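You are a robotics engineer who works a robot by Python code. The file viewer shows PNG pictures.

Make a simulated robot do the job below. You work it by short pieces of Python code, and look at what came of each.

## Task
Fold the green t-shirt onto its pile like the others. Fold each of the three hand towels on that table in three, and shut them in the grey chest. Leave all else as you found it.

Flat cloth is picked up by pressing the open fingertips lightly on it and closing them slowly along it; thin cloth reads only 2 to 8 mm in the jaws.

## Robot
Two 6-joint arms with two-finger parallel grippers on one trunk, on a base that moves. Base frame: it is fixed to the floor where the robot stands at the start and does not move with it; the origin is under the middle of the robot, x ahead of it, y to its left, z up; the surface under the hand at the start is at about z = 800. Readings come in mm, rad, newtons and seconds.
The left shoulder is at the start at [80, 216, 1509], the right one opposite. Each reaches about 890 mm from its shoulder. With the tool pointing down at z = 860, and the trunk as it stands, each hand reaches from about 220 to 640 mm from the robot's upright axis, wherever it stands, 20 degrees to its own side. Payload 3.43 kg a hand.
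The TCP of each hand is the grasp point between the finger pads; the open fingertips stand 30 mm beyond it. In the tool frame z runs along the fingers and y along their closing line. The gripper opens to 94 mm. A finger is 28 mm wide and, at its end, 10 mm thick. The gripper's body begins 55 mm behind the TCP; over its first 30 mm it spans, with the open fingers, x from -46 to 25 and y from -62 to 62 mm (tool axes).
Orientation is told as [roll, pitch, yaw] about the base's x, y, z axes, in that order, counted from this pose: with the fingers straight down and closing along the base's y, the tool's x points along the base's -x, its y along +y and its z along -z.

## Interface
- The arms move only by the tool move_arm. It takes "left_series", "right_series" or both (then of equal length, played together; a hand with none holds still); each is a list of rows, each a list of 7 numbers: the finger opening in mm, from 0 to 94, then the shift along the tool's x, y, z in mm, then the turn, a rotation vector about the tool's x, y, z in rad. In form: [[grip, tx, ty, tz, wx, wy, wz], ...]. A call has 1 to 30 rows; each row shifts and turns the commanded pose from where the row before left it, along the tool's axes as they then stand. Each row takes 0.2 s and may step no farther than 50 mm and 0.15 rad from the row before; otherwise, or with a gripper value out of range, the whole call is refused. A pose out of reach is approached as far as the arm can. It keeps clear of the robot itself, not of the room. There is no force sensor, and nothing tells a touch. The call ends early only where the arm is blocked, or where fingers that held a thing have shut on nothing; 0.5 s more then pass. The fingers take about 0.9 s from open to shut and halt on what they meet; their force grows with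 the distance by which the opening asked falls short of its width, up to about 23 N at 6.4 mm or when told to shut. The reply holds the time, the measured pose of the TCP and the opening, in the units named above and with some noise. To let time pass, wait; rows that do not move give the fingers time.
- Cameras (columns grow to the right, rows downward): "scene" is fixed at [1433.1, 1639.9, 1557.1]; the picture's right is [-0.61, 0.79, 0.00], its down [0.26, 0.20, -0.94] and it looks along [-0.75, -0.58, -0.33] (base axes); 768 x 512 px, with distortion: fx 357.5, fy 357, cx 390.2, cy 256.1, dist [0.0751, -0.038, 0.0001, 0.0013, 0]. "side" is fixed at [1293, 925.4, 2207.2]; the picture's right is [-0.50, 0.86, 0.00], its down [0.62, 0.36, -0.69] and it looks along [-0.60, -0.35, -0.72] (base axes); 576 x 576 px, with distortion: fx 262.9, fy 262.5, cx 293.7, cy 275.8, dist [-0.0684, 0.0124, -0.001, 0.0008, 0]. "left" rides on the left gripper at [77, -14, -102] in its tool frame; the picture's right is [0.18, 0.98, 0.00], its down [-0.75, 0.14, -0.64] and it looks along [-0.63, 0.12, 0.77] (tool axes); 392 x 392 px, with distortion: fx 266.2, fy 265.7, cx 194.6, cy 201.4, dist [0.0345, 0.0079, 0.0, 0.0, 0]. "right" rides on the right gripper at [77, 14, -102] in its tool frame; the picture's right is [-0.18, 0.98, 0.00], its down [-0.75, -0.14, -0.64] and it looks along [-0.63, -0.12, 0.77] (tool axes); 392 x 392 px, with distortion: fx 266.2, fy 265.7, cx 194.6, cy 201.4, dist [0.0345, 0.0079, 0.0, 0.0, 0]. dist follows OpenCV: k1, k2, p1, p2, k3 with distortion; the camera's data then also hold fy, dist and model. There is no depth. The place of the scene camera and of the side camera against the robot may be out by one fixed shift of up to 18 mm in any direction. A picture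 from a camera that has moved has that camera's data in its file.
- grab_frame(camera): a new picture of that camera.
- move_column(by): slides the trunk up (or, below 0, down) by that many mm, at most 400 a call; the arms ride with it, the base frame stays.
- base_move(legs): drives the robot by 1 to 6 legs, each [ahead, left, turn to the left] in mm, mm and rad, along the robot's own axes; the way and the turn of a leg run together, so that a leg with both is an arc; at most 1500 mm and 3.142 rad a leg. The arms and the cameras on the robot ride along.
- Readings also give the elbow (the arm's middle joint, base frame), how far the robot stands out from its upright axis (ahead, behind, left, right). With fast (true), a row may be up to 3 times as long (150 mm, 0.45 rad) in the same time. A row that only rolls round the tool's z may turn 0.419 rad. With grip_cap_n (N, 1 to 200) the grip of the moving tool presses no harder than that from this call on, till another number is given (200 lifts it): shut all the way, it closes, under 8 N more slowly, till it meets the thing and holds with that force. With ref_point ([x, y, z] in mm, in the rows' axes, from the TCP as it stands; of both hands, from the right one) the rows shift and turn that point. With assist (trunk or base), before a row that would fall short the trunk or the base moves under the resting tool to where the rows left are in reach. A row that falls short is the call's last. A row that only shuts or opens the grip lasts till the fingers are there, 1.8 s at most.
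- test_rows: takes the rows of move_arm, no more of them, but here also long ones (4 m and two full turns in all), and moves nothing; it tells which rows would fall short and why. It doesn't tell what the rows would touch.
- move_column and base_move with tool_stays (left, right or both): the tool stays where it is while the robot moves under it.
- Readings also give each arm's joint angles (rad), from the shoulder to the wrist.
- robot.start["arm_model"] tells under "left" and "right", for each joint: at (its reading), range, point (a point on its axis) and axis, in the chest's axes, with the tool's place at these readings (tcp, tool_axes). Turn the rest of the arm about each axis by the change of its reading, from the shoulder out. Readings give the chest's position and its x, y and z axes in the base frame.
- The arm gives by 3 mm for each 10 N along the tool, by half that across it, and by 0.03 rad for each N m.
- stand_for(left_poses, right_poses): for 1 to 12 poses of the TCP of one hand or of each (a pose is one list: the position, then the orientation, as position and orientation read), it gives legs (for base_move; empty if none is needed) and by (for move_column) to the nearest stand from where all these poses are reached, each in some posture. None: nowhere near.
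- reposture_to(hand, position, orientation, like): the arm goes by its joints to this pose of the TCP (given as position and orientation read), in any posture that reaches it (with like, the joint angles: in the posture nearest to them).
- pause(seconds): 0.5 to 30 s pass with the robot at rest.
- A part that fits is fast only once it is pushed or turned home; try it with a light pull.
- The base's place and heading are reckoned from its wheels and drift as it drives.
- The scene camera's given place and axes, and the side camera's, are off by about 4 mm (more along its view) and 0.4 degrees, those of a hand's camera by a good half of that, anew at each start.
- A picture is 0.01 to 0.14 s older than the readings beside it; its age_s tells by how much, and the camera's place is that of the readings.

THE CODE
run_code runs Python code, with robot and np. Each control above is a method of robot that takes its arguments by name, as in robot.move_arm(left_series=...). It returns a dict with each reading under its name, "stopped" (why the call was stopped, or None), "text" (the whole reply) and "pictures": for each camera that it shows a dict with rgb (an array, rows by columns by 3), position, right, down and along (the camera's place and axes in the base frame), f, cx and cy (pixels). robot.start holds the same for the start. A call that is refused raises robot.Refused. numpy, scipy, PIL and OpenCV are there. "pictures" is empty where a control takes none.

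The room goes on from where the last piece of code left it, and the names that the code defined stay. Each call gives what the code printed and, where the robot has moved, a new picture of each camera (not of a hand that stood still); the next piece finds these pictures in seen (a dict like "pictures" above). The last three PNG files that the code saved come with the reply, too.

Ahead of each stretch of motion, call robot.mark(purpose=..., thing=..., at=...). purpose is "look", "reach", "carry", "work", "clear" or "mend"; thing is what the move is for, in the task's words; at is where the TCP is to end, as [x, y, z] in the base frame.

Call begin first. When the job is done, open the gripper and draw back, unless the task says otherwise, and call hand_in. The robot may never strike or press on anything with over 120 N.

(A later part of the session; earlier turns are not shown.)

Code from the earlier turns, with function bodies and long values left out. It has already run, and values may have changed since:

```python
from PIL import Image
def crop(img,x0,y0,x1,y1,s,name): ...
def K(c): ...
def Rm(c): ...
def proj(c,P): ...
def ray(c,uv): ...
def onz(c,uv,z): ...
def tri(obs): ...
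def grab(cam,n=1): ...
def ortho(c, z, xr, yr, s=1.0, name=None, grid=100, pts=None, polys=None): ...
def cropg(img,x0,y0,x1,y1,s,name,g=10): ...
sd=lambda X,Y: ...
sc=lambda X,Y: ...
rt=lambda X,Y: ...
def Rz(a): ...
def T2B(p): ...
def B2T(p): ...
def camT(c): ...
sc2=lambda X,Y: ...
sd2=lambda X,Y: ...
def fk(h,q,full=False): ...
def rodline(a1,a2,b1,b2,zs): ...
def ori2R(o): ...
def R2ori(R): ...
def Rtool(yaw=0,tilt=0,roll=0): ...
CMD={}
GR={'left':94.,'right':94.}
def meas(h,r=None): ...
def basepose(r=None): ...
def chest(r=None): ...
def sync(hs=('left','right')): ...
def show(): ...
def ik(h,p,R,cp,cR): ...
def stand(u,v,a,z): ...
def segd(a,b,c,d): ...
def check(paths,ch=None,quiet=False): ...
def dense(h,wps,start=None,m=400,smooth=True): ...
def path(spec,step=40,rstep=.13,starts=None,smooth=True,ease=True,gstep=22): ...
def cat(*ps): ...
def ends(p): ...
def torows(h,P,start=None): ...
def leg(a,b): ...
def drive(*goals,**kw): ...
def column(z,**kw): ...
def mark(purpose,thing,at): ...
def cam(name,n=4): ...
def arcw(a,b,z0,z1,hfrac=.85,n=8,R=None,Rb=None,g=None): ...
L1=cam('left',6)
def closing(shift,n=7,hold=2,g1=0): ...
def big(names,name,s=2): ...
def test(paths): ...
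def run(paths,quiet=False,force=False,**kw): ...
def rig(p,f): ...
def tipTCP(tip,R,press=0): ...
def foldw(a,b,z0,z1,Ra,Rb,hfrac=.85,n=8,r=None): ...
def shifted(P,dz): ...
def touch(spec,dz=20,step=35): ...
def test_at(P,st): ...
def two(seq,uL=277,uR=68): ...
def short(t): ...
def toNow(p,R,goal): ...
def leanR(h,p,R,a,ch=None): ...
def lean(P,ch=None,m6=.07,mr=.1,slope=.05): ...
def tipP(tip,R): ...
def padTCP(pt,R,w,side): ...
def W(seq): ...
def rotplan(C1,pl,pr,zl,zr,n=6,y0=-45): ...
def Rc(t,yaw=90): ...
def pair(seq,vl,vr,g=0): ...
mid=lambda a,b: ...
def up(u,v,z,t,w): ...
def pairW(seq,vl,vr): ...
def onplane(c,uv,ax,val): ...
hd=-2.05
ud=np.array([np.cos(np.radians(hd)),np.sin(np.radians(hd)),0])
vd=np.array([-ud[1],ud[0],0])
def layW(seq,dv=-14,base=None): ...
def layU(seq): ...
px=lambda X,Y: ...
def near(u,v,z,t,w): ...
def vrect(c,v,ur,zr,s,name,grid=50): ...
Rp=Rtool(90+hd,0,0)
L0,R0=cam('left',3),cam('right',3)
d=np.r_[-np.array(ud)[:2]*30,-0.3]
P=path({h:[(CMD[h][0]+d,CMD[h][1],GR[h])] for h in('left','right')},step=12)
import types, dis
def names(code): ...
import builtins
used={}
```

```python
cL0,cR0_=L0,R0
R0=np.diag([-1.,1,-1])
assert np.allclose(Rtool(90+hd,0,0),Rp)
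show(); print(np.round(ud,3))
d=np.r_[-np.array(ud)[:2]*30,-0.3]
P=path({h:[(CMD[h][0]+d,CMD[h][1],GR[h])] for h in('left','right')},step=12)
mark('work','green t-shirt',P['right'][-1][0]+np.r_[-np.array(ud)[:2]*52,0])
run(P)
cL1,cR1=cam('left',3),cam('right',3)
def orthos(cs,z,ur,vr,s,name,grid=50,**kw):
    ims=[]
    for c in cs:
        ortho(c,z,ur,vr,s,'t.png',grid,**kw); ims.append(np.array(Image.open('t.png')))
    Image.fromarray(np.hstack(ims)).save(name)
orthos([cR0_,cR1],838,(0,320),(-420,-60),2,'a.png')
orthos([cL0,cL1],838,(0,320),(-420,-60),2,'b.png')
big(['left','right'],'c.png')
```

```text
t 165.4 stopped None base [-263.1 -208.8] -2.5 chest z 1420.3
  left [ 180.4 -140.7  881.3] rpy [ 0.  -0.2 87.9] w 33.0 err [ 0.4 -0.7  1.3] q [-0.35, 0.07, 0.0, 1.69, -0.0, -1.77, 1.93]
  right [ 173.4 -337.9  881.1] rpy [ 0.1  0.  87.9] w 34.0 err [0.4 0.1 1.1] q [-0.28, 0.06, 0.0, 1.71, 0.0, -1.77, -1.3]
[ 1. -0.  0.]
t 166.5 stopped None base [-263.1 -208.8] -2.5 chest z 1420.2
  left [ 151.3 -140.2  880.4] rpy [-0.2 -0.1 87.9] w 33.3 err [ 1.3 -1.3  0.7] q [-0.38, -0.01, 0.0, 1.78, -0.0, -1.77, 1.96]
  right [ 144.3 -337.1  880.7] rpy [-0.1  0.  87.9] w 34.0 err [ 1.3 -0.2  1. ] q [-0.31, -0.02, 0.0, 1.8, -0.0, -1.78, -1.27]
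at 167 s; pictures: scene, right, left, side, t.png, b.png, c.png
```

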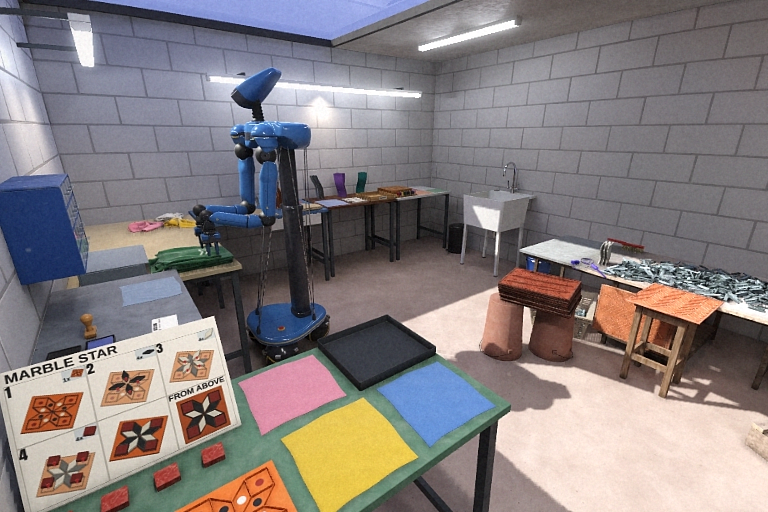

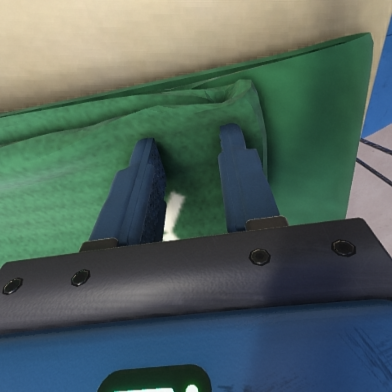

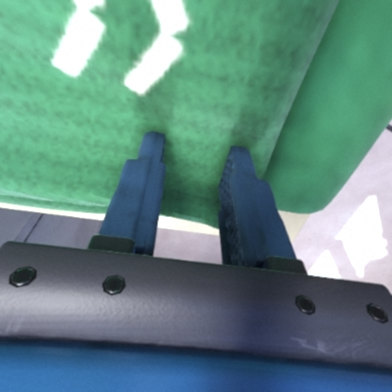

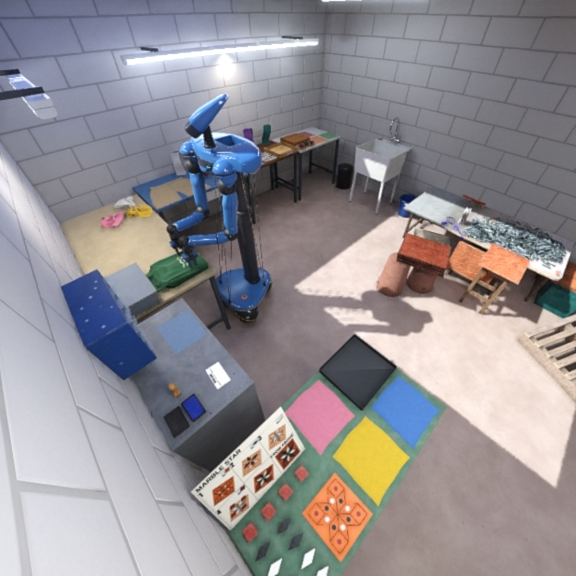

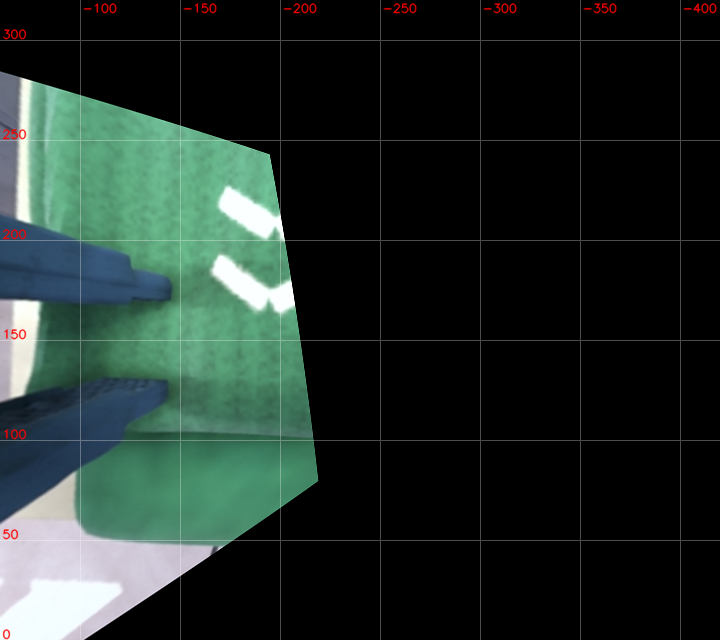

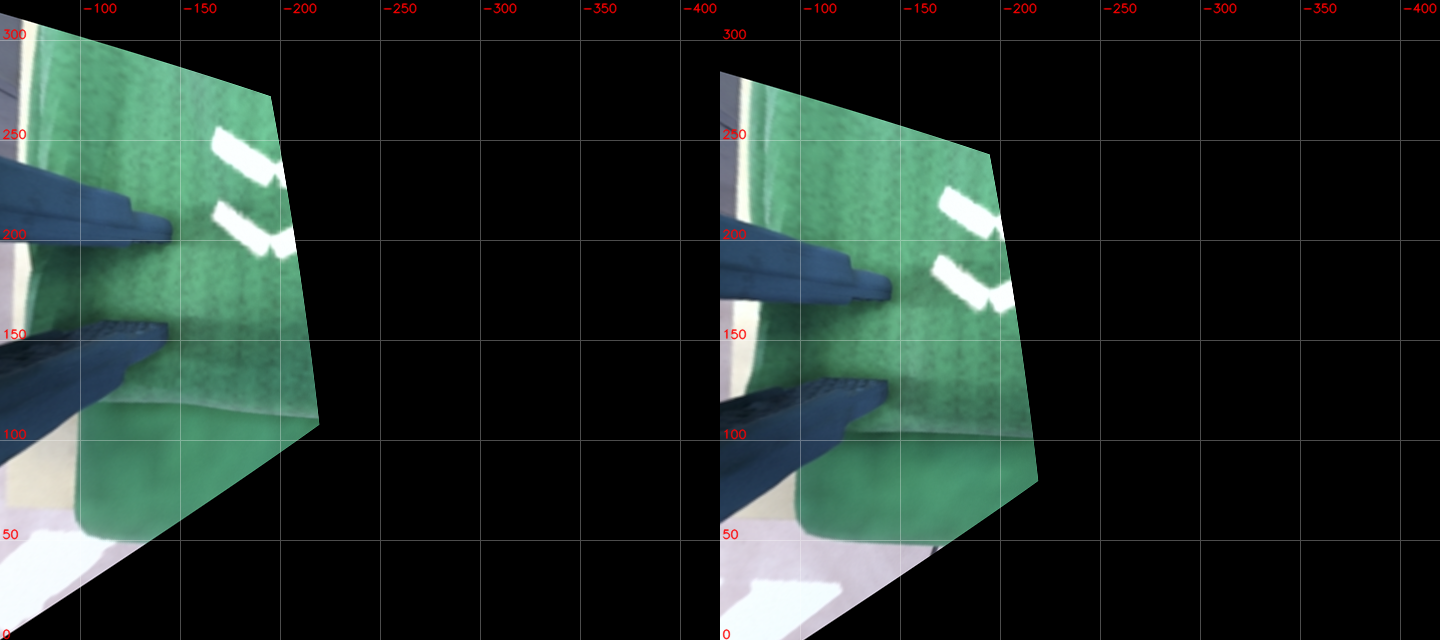

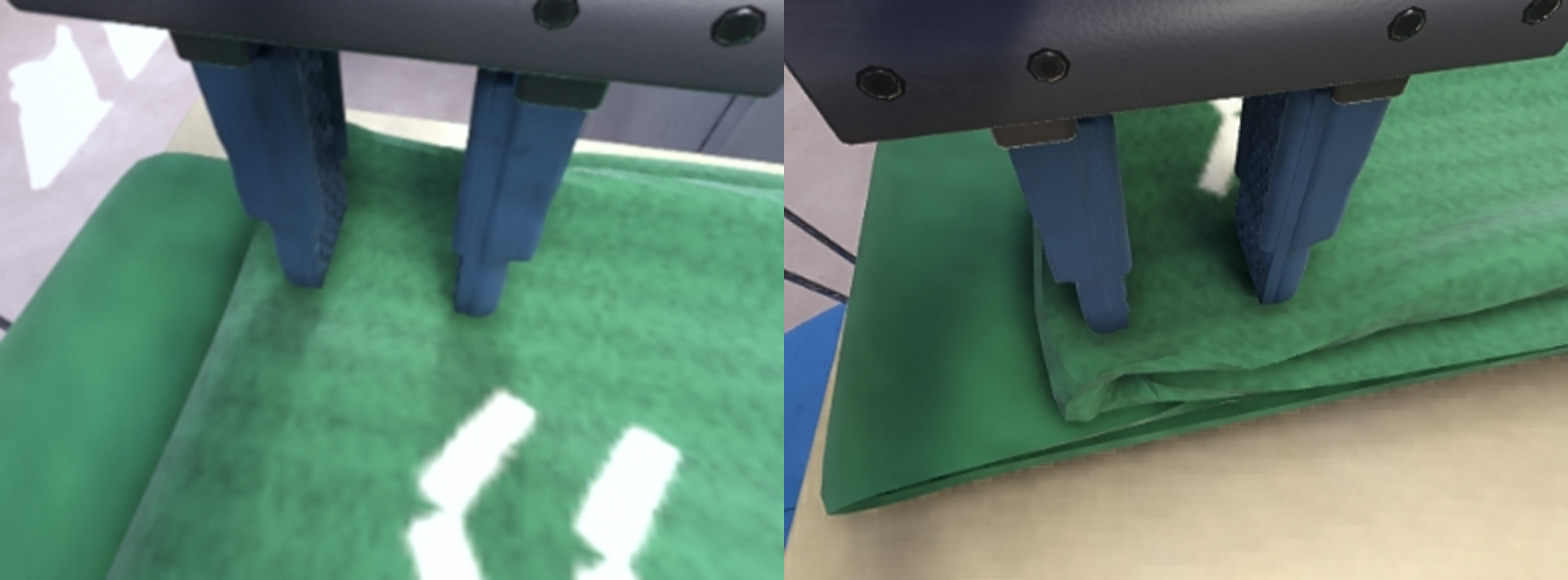

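```python
d=np.r_[np.array(ud)[:2]*34,0]
P=path({h:[(CMD[h][0]+d,CMD[h][1],GR[h])] for h in('left','right')},step=14)
mark('mend','green t-shirt',P['right'][-1][0])
run(P)
cL2,cR2=cam('left',3),cam('right',3)
def orthos(cs,z,ur,vr,s,name,grid=50,**kw):
    ims=[]
    for c in cs:
        ortho(c,z,ur,vr,s,name,grid,**kw); ims.append(np.array(Image.open(name)))
    Image.fromarray(np.hstack(ims)).save(name)
orthos([cL2,cR2],848,(20,300),(-400,-80),2.2,'a.png',25)
cc=cam('scene',12); vrect(cc,-75,(-50,550),(760,960),2.2,'b.png')
big(['left','right'],'c.png')
```

```text
t 167.8 stopped None base [-263.1 -208.7] -2.5 chest z 1420.2
  left [ 183.4 -140.8  880.5] rpy [ 0.1 -0.2 87.9] w 33.0 err [-0.6 -0.7  0.8] q [-0.34, 0.08, 0.0, 1.68, -0.0, -1.76, 1.92]
  right [ 176.1 -338.2  880.3] rpy [ 0.1  0.  87.9] w 34.0 err [-0.9 -0.   0.6] q [-0.28, 0.06, 0.0, 1.7, 0.0, -1.76, -1.3]
at 168 s; pictures: scene, right, left, side, a.png, b.png, c.png
```

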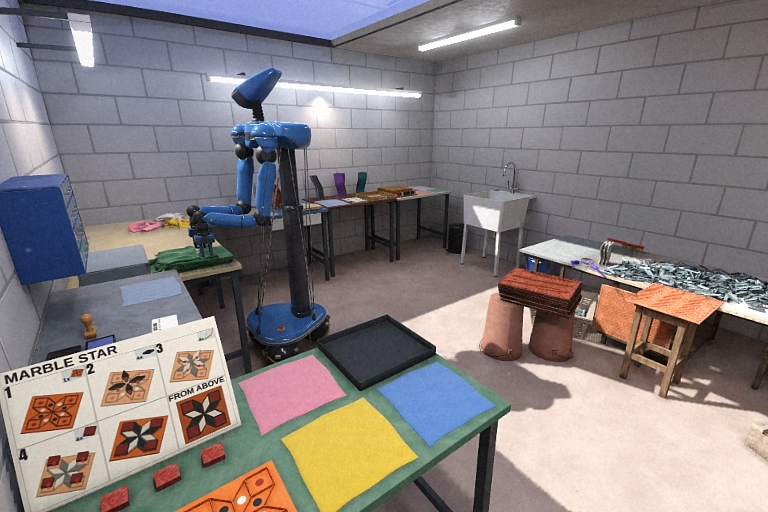

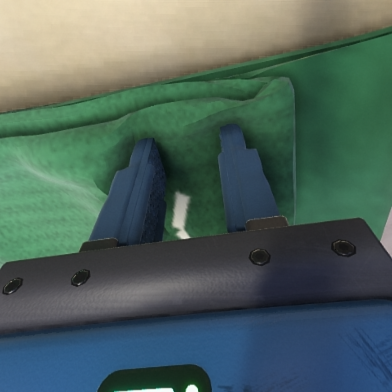

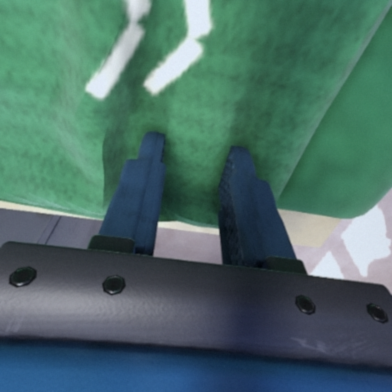

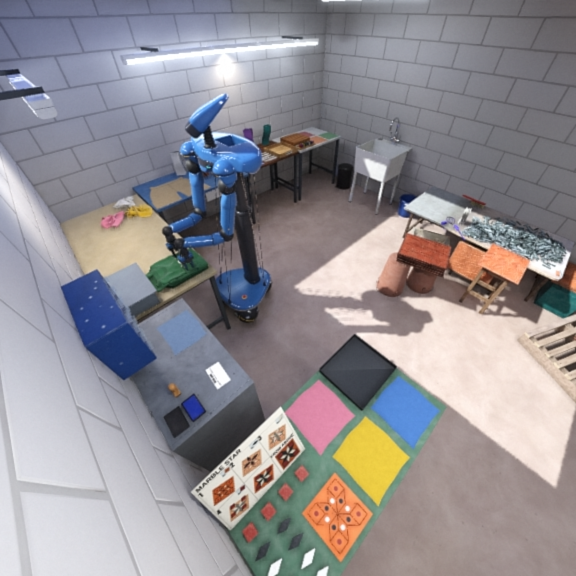

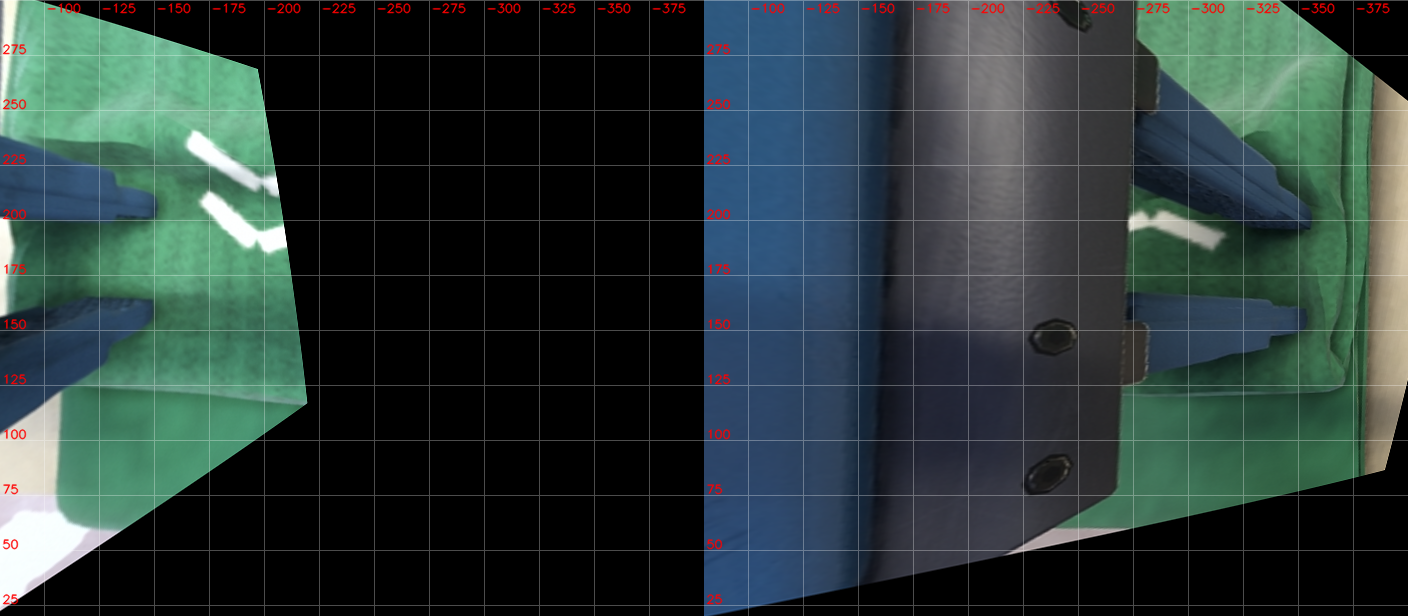

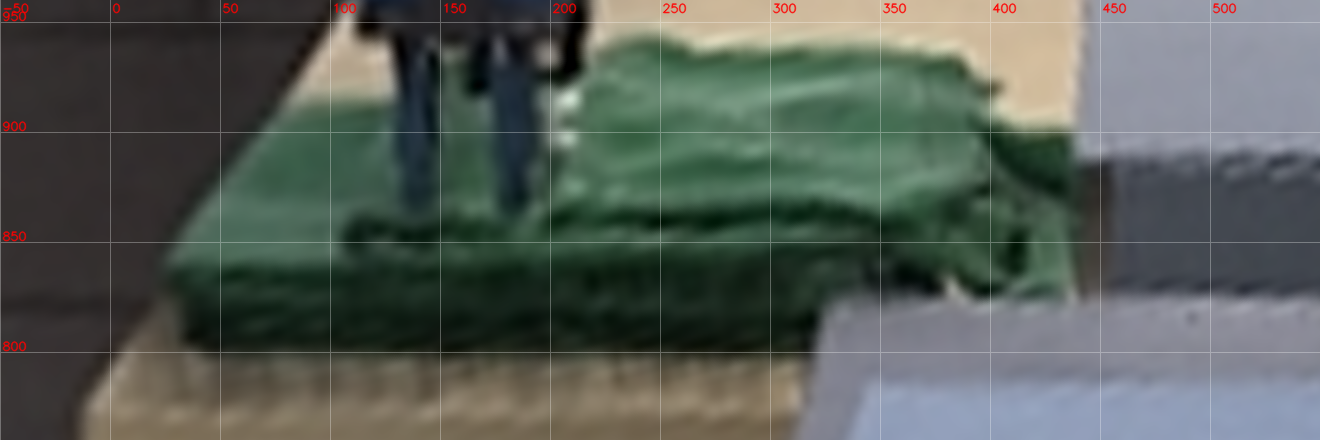

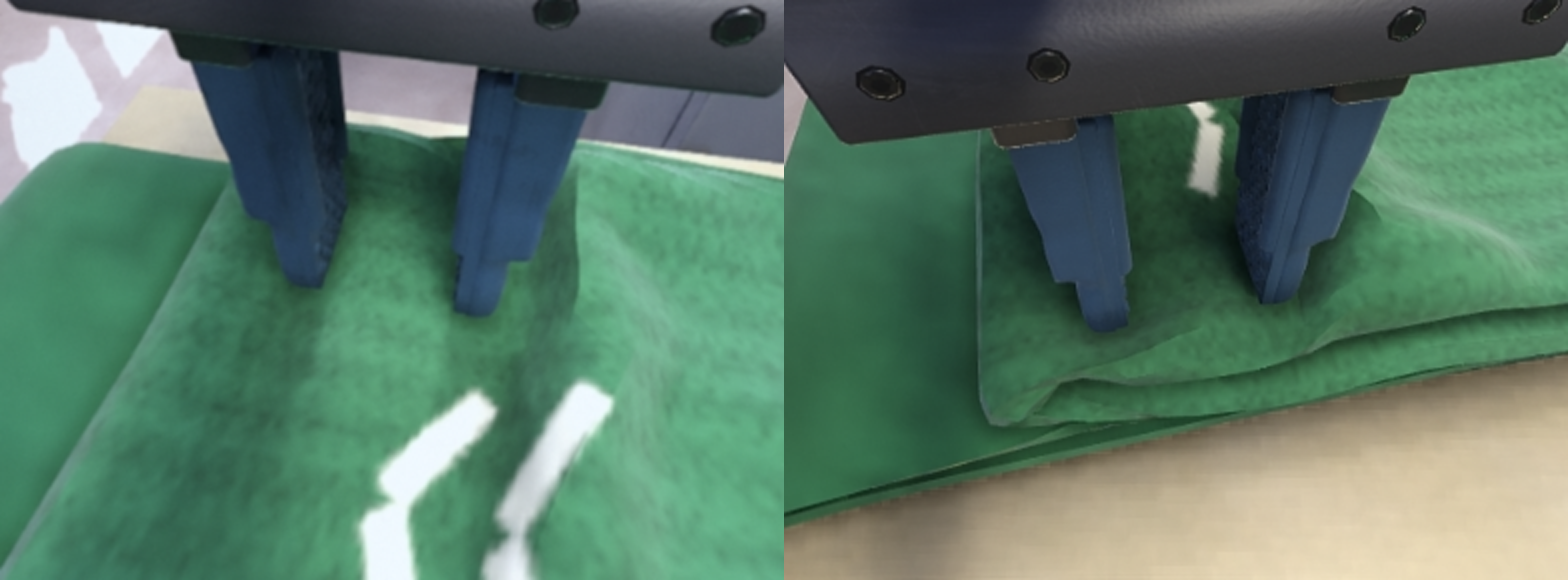

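```python
def far(u,v,z,t,w,g=None):
    R=Rtool(90+hd,0,-t); return (padTCP((u,v,z),R,w,-1),R,w if g is None else g)
pin={'left':(149,-143),'right':(146,-336)}
Pa=path({h:[(CMD[h][0]+[-3,0,16],CMD[h][1],36),far(u+2,v,870,10,42),far(u,v,850,11,42)] for h,(u,v) in pin.items()},step=14)
n=6
Pb={h:[] for h in pin}
for h,(u,v) in pin.items():
    for i in range(1,n+3):
        g=42*(1-min(i/n,1)); wm=max(42*(1-np.clip((i-.5)/n,0,1)),10)
        t=np.degrees(np.arcsin(9.8/(wm+10)))
        Pb[h].append(far(u,v,850,min(t,26),wm,g))
Pc=path({h:[far(u-30,v+1,856,28,10,0),far(u-75,v+3,853,28,10,0)] for h,(u,v) in pin.items()},starts=ends(Pb),step=18)
print(short(test(cat(Pa,Pb,Pc))),check(cat(Pa,Pb,Pc),quiet=True),len(Pa['left']))
mark('reach','green t-shirt',Pa['right'][-1][0])
run(Pa)
big(['left','right'],'a.png')
```

```text
ok {'left': 0.21, 'right': 0.2, 'gap': np.float64(116.4105814638534)} 8
t 169.8 stopped None base [-263.1 -208.8] -2.5 chest z 1420.3
  left [ 123.  -142.5  876.1] rpy [-10.7   0.1  87.9] w 41.9 err [ 0.3 -0.5  0.7] q [-0.47, -0.17, 0.0, 1.92, -0.08, -1.59, 2.04]
  right [ 119.8 -335.1  875.8] rpy [-11.    0.   87.8] w 41.9 err [ 0.2 -0.   0.4] q [-0.37, -0.19, 0.0, 1.94, -0.07, -1.57, -1.21]
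at 170 s; pictures: scene, right, left, side, a.png
```

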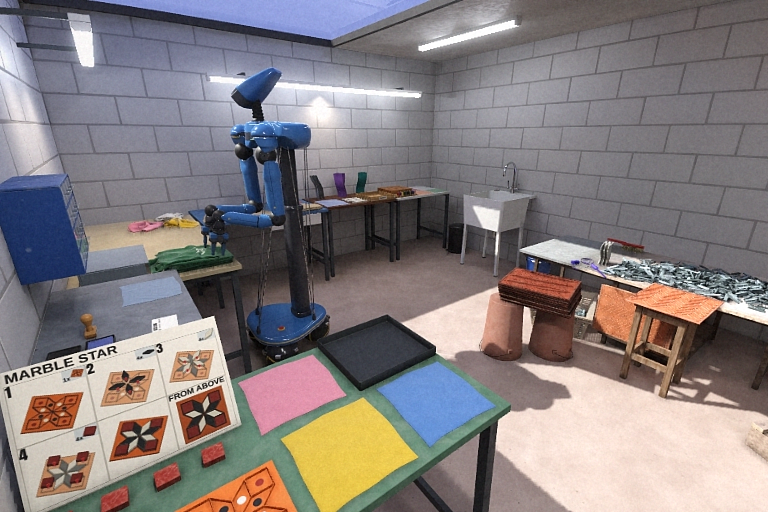

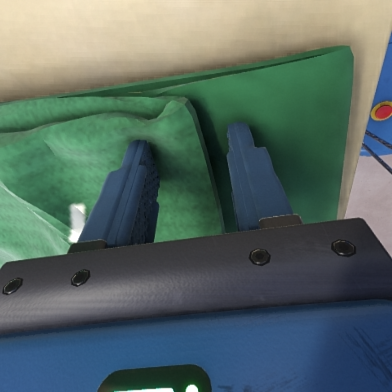

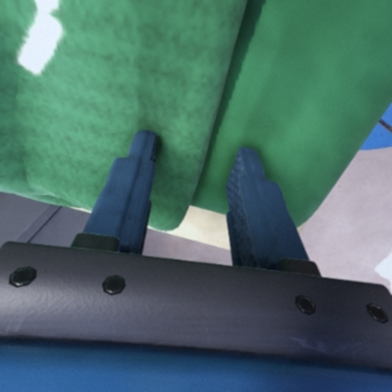

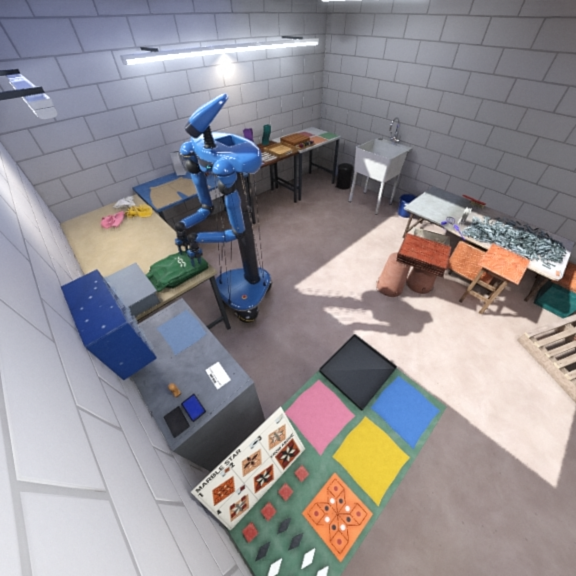

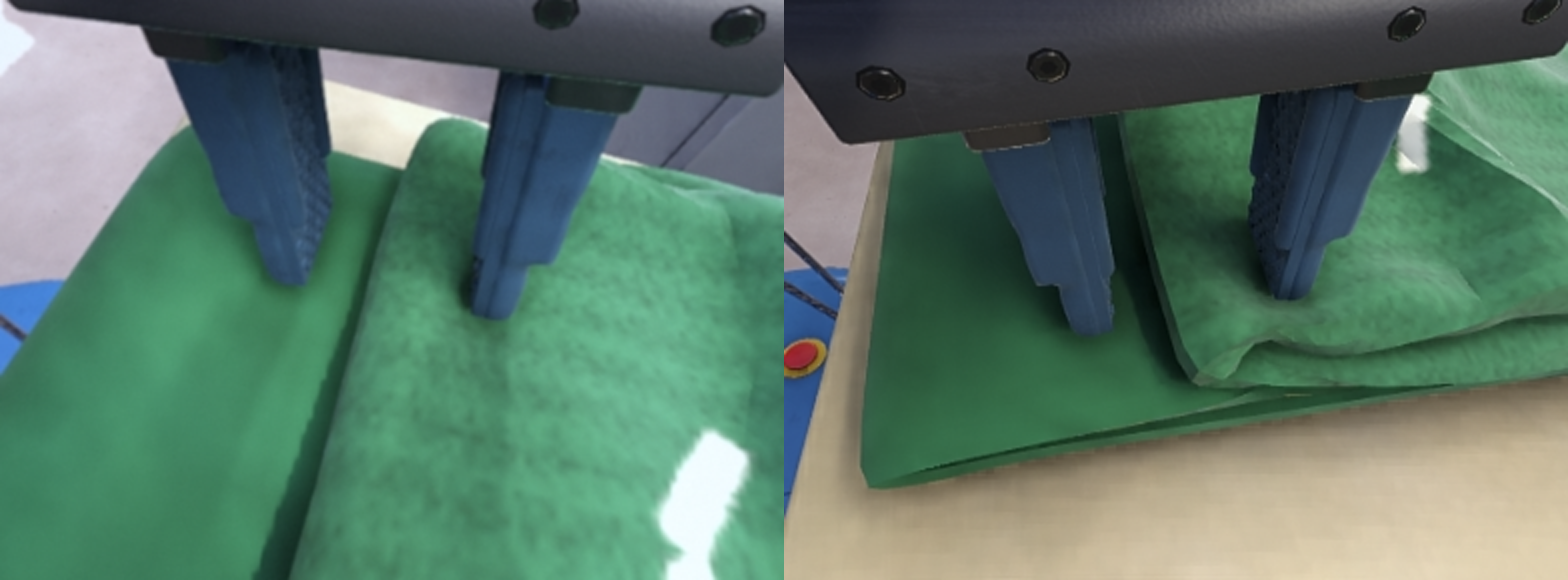

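```python
mark('work','green t-shirt',Pc['right'][-1][0])
run(Pb)
big(['left','right'],'a.png')
```

```text
t 172.2 stopped None base [-263.1 -208.7] -2.5 chest z 1420.2
  left [ 130.4 -143.2  876. ] rpy [-26.1   0.3  88. ] w 5.9 err [-1.  -0.8  1.2] q [-0.55, -0.28, 0.0, 1.96, -0.24, -1.3, 2.15]
  right [ 127.2 -335.3  877.2] rpy [-26.2  -0.2  88. ] w 7.9 err [-1.2  0.1  2.4] q [-0.43, -0.3, 0.0, 1.98, -0.19, -1.26, -1.13]
at 172 s; pictures: scene, right, left, side, a.png
```

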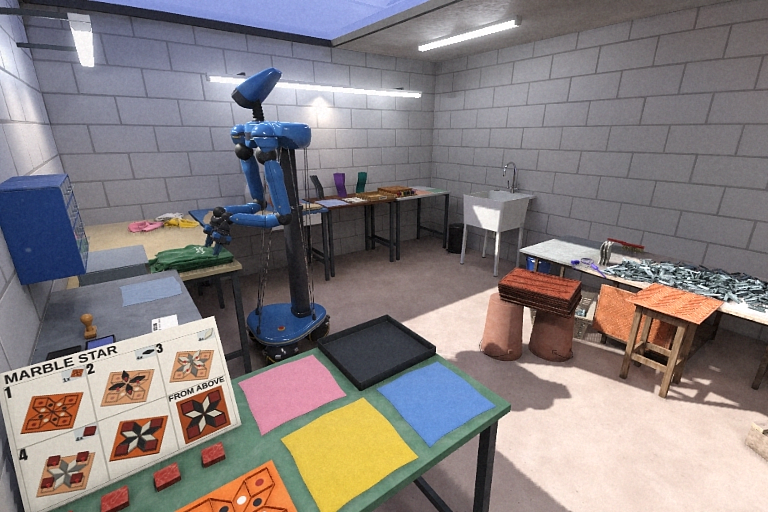

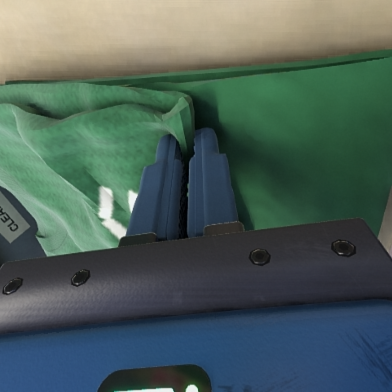

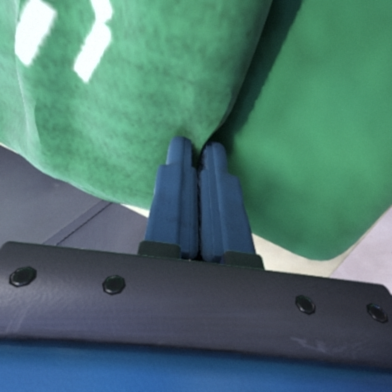

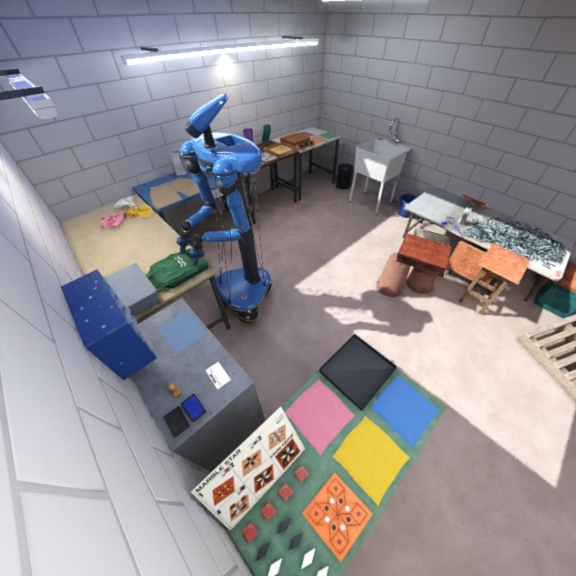

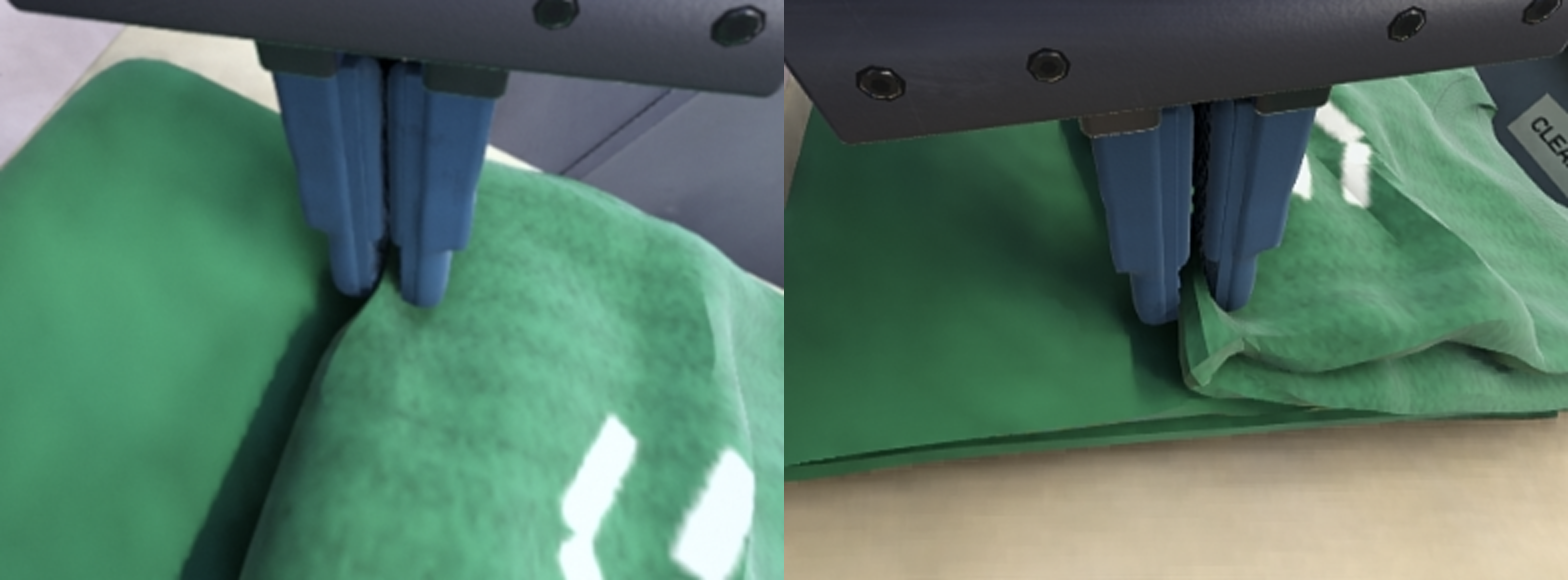

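```python
Pc=path({h:[far(u-8,v,861,27,10,0),far(u-40,v+1,862,28,10,0),far(u-76,v+3,855,28,10,0)] for h,(u,v) in pin.items()},step=16)
run(Pc)
cL3,cR3=cam('left',3),cam('right',3)
cc=cam('scene',12); vrect(cc,-75,(-50,550),(760,960),2.2,'b.png')
cs=cam('side',8); ortho(cs,845,(-100,600),(-600,100),1.2,'a.png',50)
big(['left','right'],'c.png')
```

```text
t 174.1 stopped None base [-263.1 -208.8] -2.5 chest z 1420.2
  left [  55.3 -140.5  879.5] rpy [-27.9  -0.2  87.9] w 5.6 err [ 0.8 -1.1  0.4] q [-0.78, -0.46, 0.0, 2.09, -0.36, -1.3, 2.4]
  right [  52.4 -331.9  879.7] rpy [-28.1   0.1  87.9] w 7.3 err [0.9 0.4 0.6] q [-0.64, -0.5, 0.0, 2.11, -0.3, -1.22, -0.9]
at 174 s; pictures: scene, right, left, side, b.png, a.png, c.png
```

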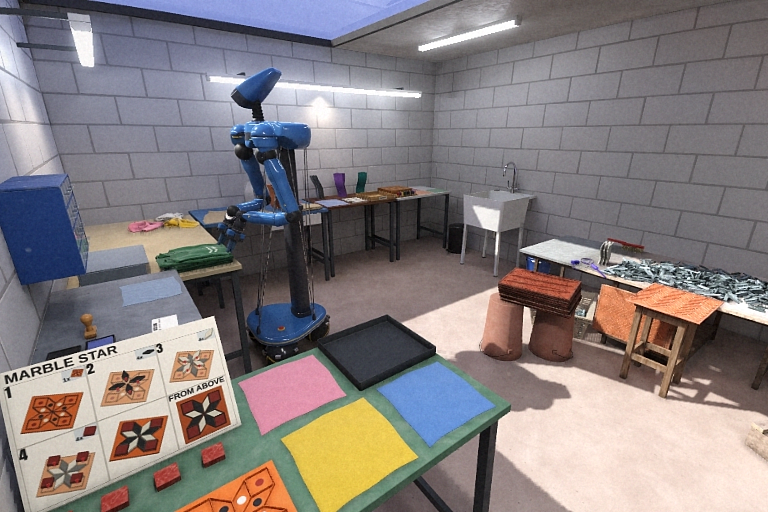

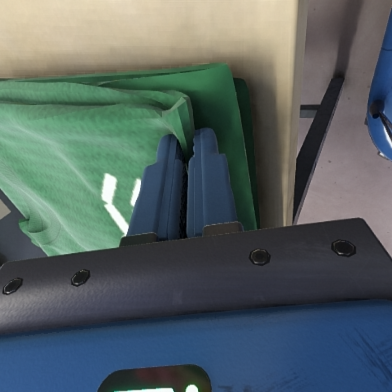

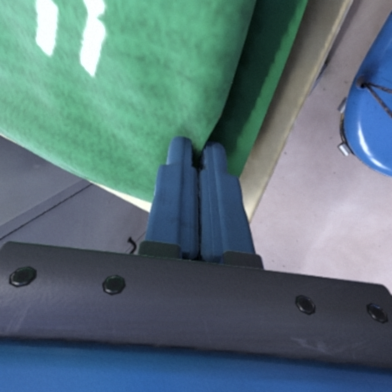

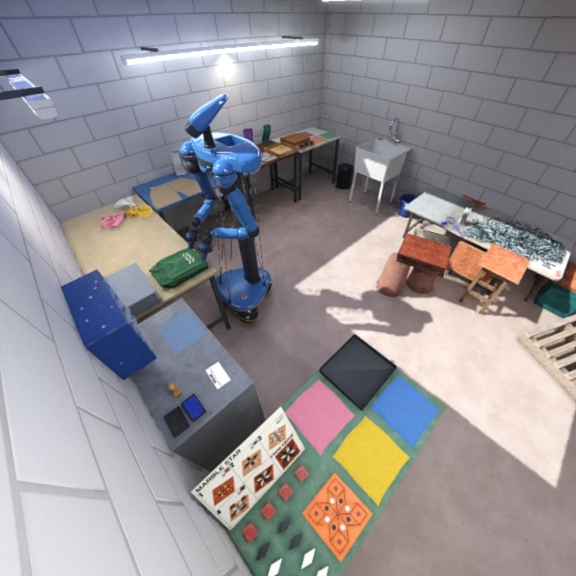

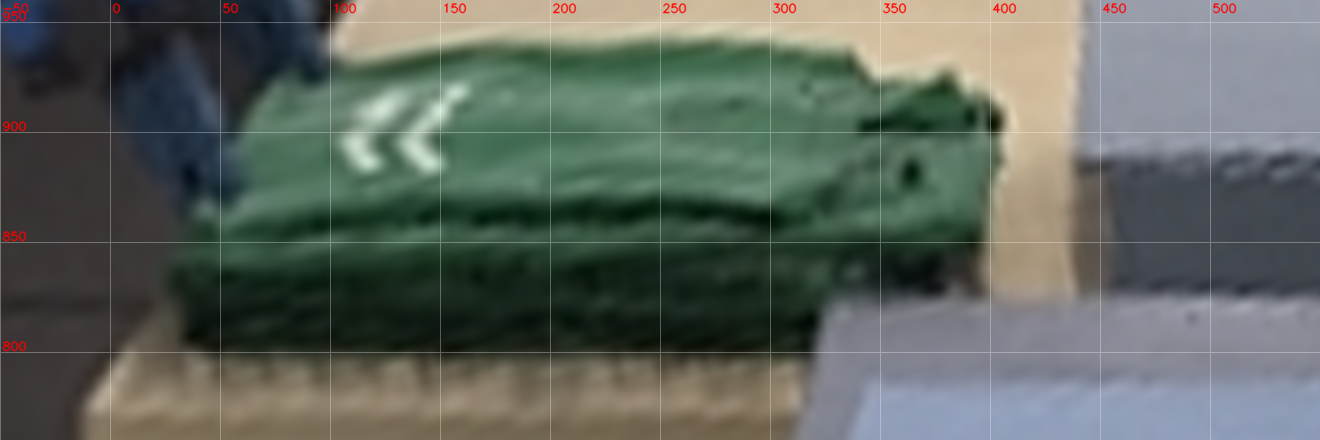

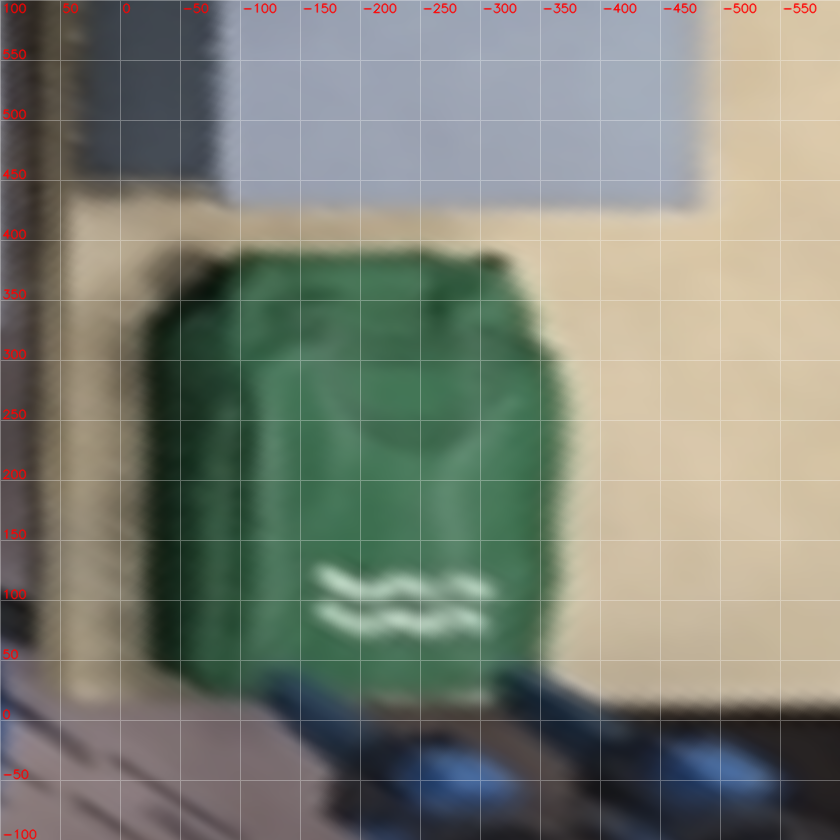

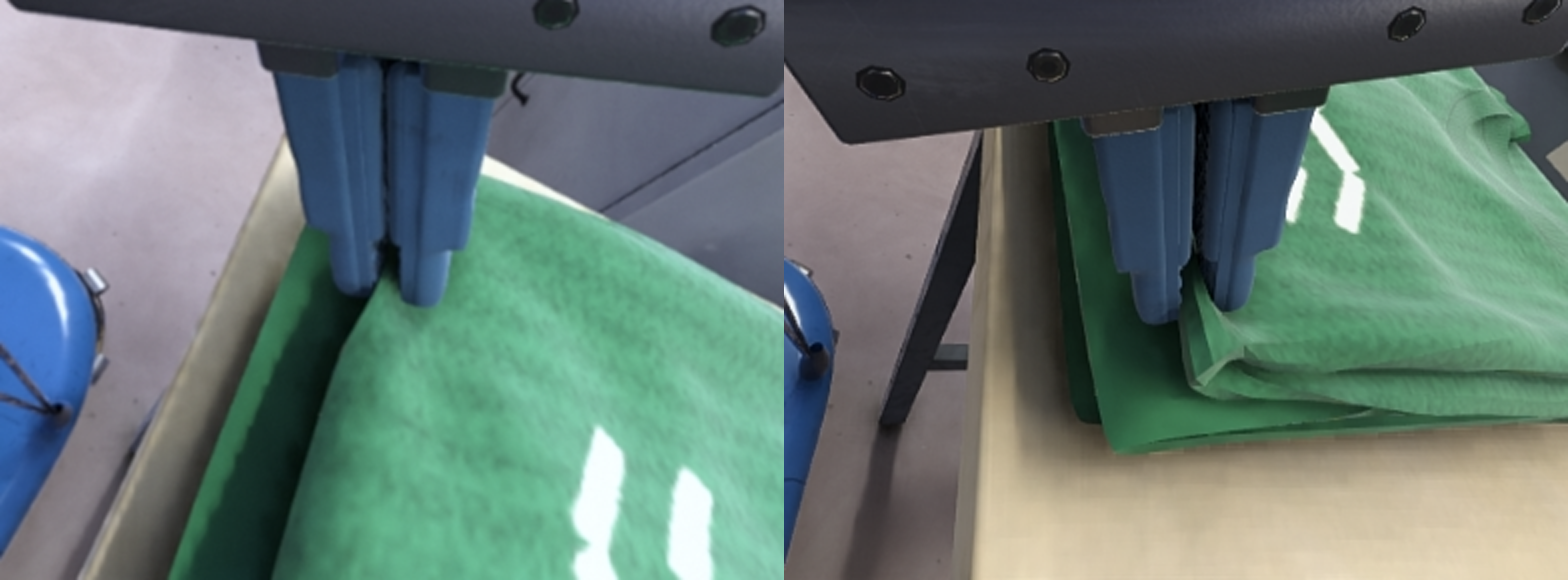

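```python
Pd=path({h:[far(u-96,v+4,856,24,10,0),far(u-118,v+5,851,20,10,0)] for h,(u,v) in pin.items()},step=14)
Pe={h:[far(u-118,v+5,851,20,w,g) for w,g in((12,18),(22,30),(30,30))] for h,(u,v) in pin.items()}
Rp=Rtool(90+hd,0,0)
hov={'left':(258,-146,900),'right':(251,-338,900)}
Pf=path({h:[far(u-112,v+5,885,16,30),(tipTCP((130,v,925),Rp),Rp,32),(tipTCP(hov[h],Rp),Rp,32)] for h,(u,v) in pin.items()},starts=ends(Pe),step=38)
print(short(test(cat(Pd,Pe,Pf))),check(cat(Pd,Pe,Pf),quiet=True),len(Pf['left']))
mark('work','green t-shirt',Pd['right'][-1][0])
run(Pd)
cc=cam('scene',12); vrect(cc,-75,(-50,550),(760,960),2.2,'b.png')
cs=cam('side',8); ortho(cs,845,(-100,600),(-600,100),1.2,'a.png',50)
big(['left','right'],'c.png')
```

```text
ok {'left': -0.01, 'right': -0.01, 'gap': np.float64(115.90090169860851)} 9
t 175.3 stopped None base [-263.1 -208.8] -2.5 chest z 1420.2
  left [  16.1 -138.2  878. ] rpy [-20.4  -0.1  87.8] w 5.6 err [ 0.  -0.7  0.5] q [-0.83, -0.49, 0.0, 2.14, -0.27, -1.41, 2.42]
  right [  12.6 -330.3  878.4] rpy [-20.4   0.1  87.9] w 7.3 err [-0.5  0.1  0.9] q [-0.69, -0.54, 0.0, 2.16, -0.23, -1.35, -0.88]
at 175 s; pictures: scene, right, left, side, b.png, a.png, c.png
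```

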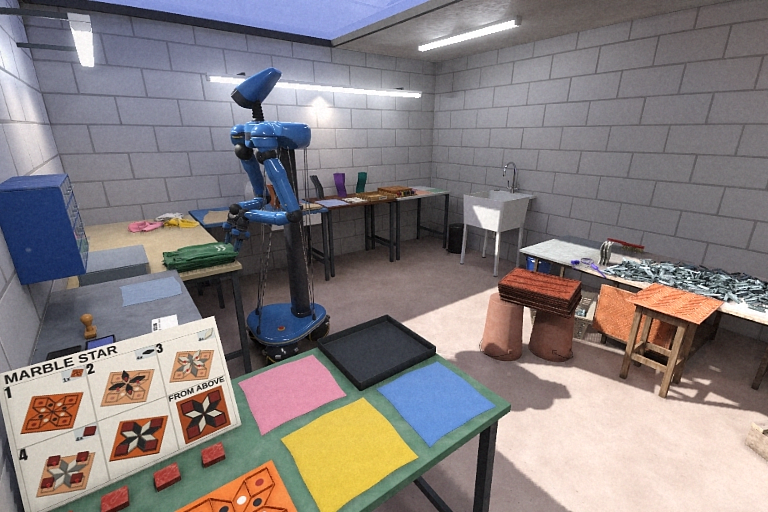

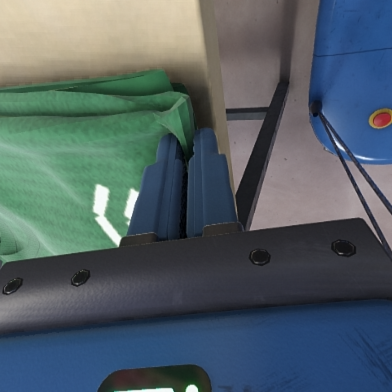

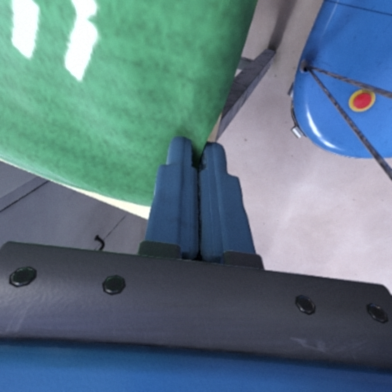

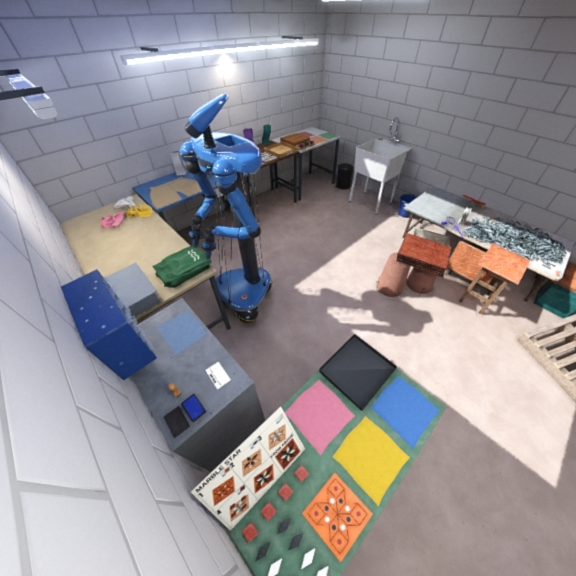

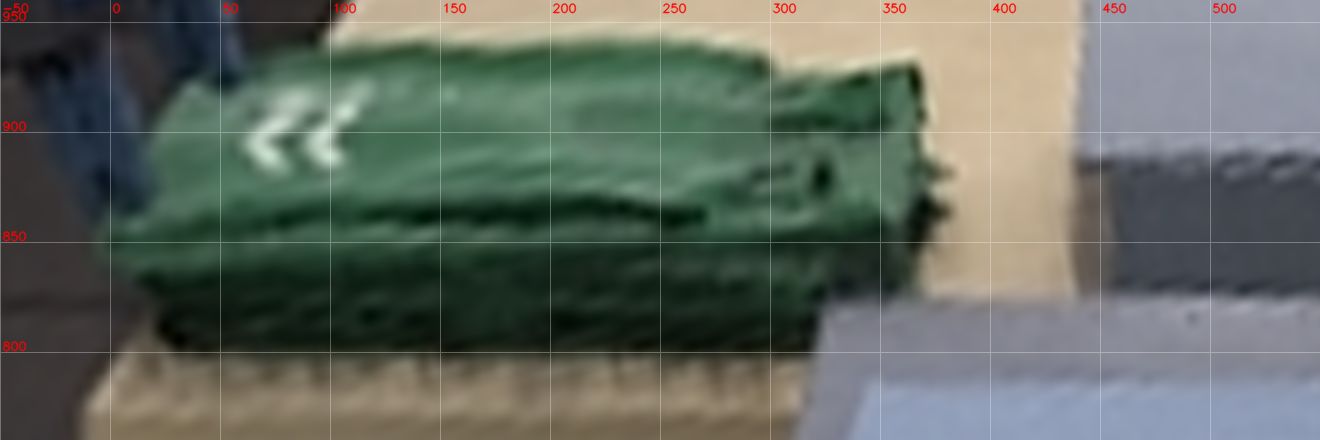

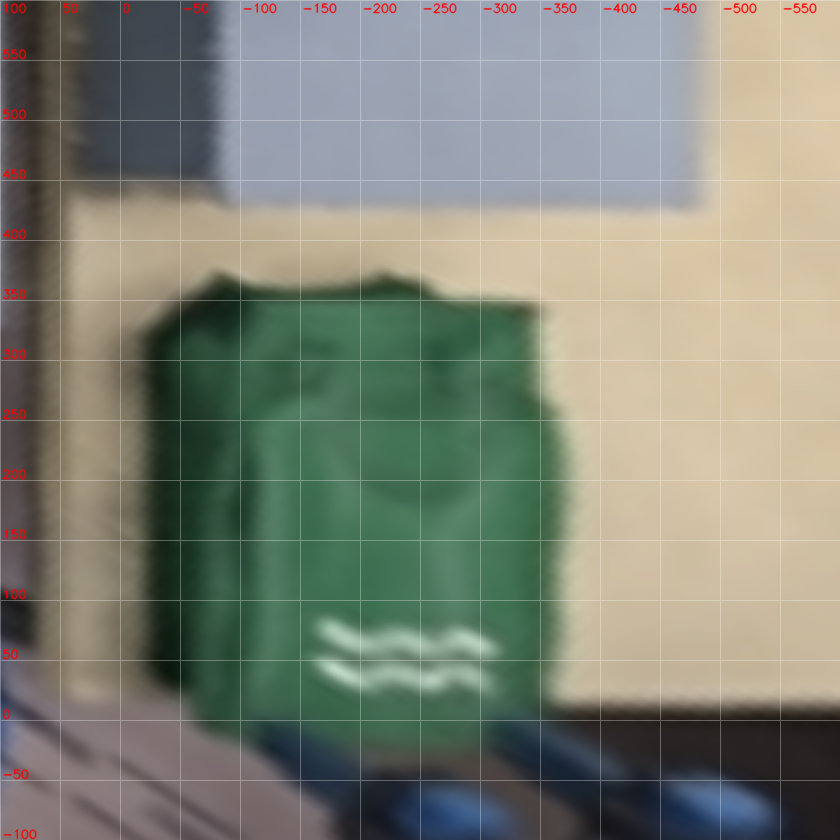

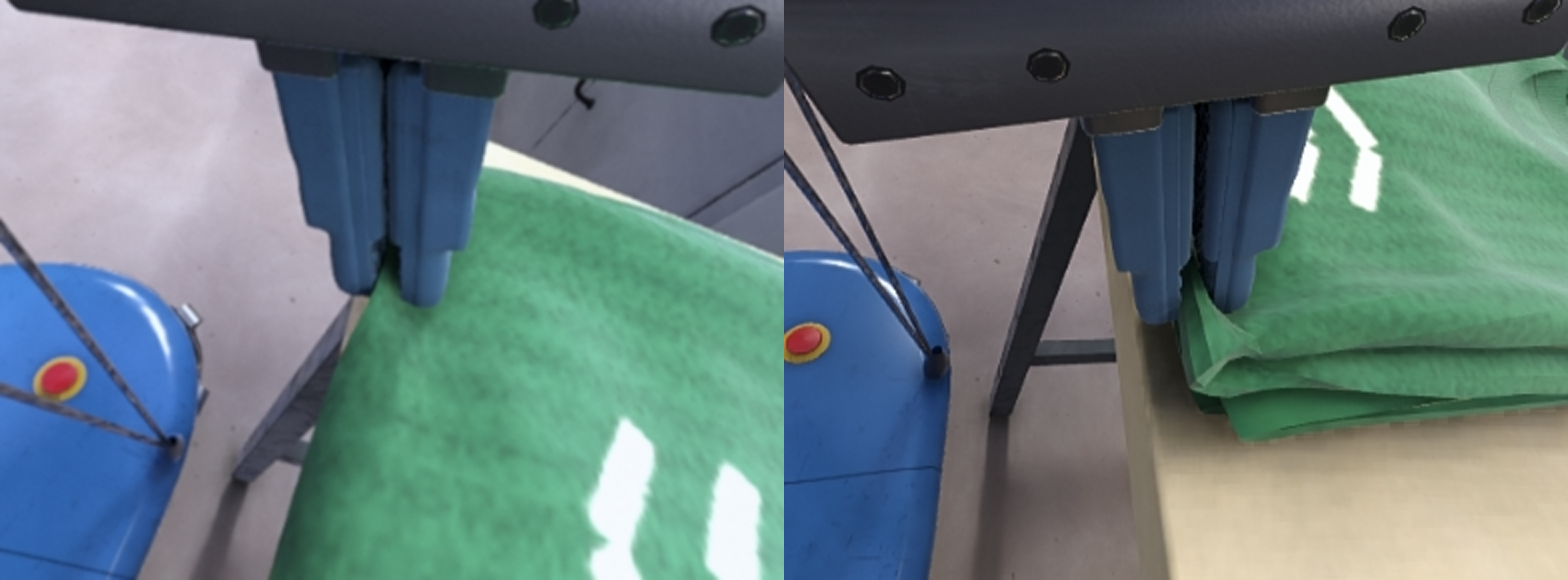

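```python
Rp4=Rtool(90+hd,0,-5)
hov={'left':(250,-148,880),'right':(243,-336,880)}
Pf=path({h:[far(u-112,v+5,885,16,30),(tipTCP((130,v,908),Rp4),Rp4,30),(tipTCP(hov[h]+np.array([-15,0,15]),Rp),Rp,30),(tipTCP(hov[h],Rp),Rp,30)] for h,(u,v) in pin.items()},starts=ends(Pe),step=36)
Pg=path({h:[(tipTCP(hov[h]+np.array([0,0,-25]),Rp),Rp,30),(tipTCP(hov[h]+np.array([65,-2,-25]),Rp),Rp,30)] for h in pin},starts=ends(Pf))
print(short(test(cat(Pe,Pf,Pg))),check(cat(Pe,Pf),quiet=True),check(Pg,quiet=True),len(Pf['left']))
mark('clear','green t-shirt',Pe['right'][-1][0])
run(Pe,quiet=True)
mark('reach','green t-shirt',Pf['right'][-1][0])
run(Pf)
cL4,cR4=cam('left',3),cam('right',3)
cc=cam('scene',12); vrect(cc,-75,(-50,550),(760,960),2.2,'b.png')
orthos([cL4,cR4],855,(100,420),(-400,-80),2.2,'a.png',25)
big(['left','right'],'c.png')
```

```text
ok {'left': 0.11, 'right': 0.12, 'gap': np.float64(112.05244592682946)} {'left': 0.27, 'right': 0.26, 'gap': np.float64(112.0527223651543)} 9
t 178.8 stopped None base [-263.1 -208.8] -2.5 chest z 1420.2
  left [ 249.9 -148.5  909.7] rpy [ 0.2 -0.1 88.1] w 29.7 err [-0.1 -0.5 -0.3] q [-0.3, 0.27, 0.0, 1.53, 0.0, -1.8, 1.89]
  right [ 242.8 -336.   909.8] rpy [ 0.3  0.1 88.1] w 30.4 err [-0.2 -0.  -0.2] q [-0.25, 0.26, 0.0, 1.54, 0.0, -1.81, -1.33]
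at 179 s; pictures: scene, right, left, side, b.png, a.png, c.png
```

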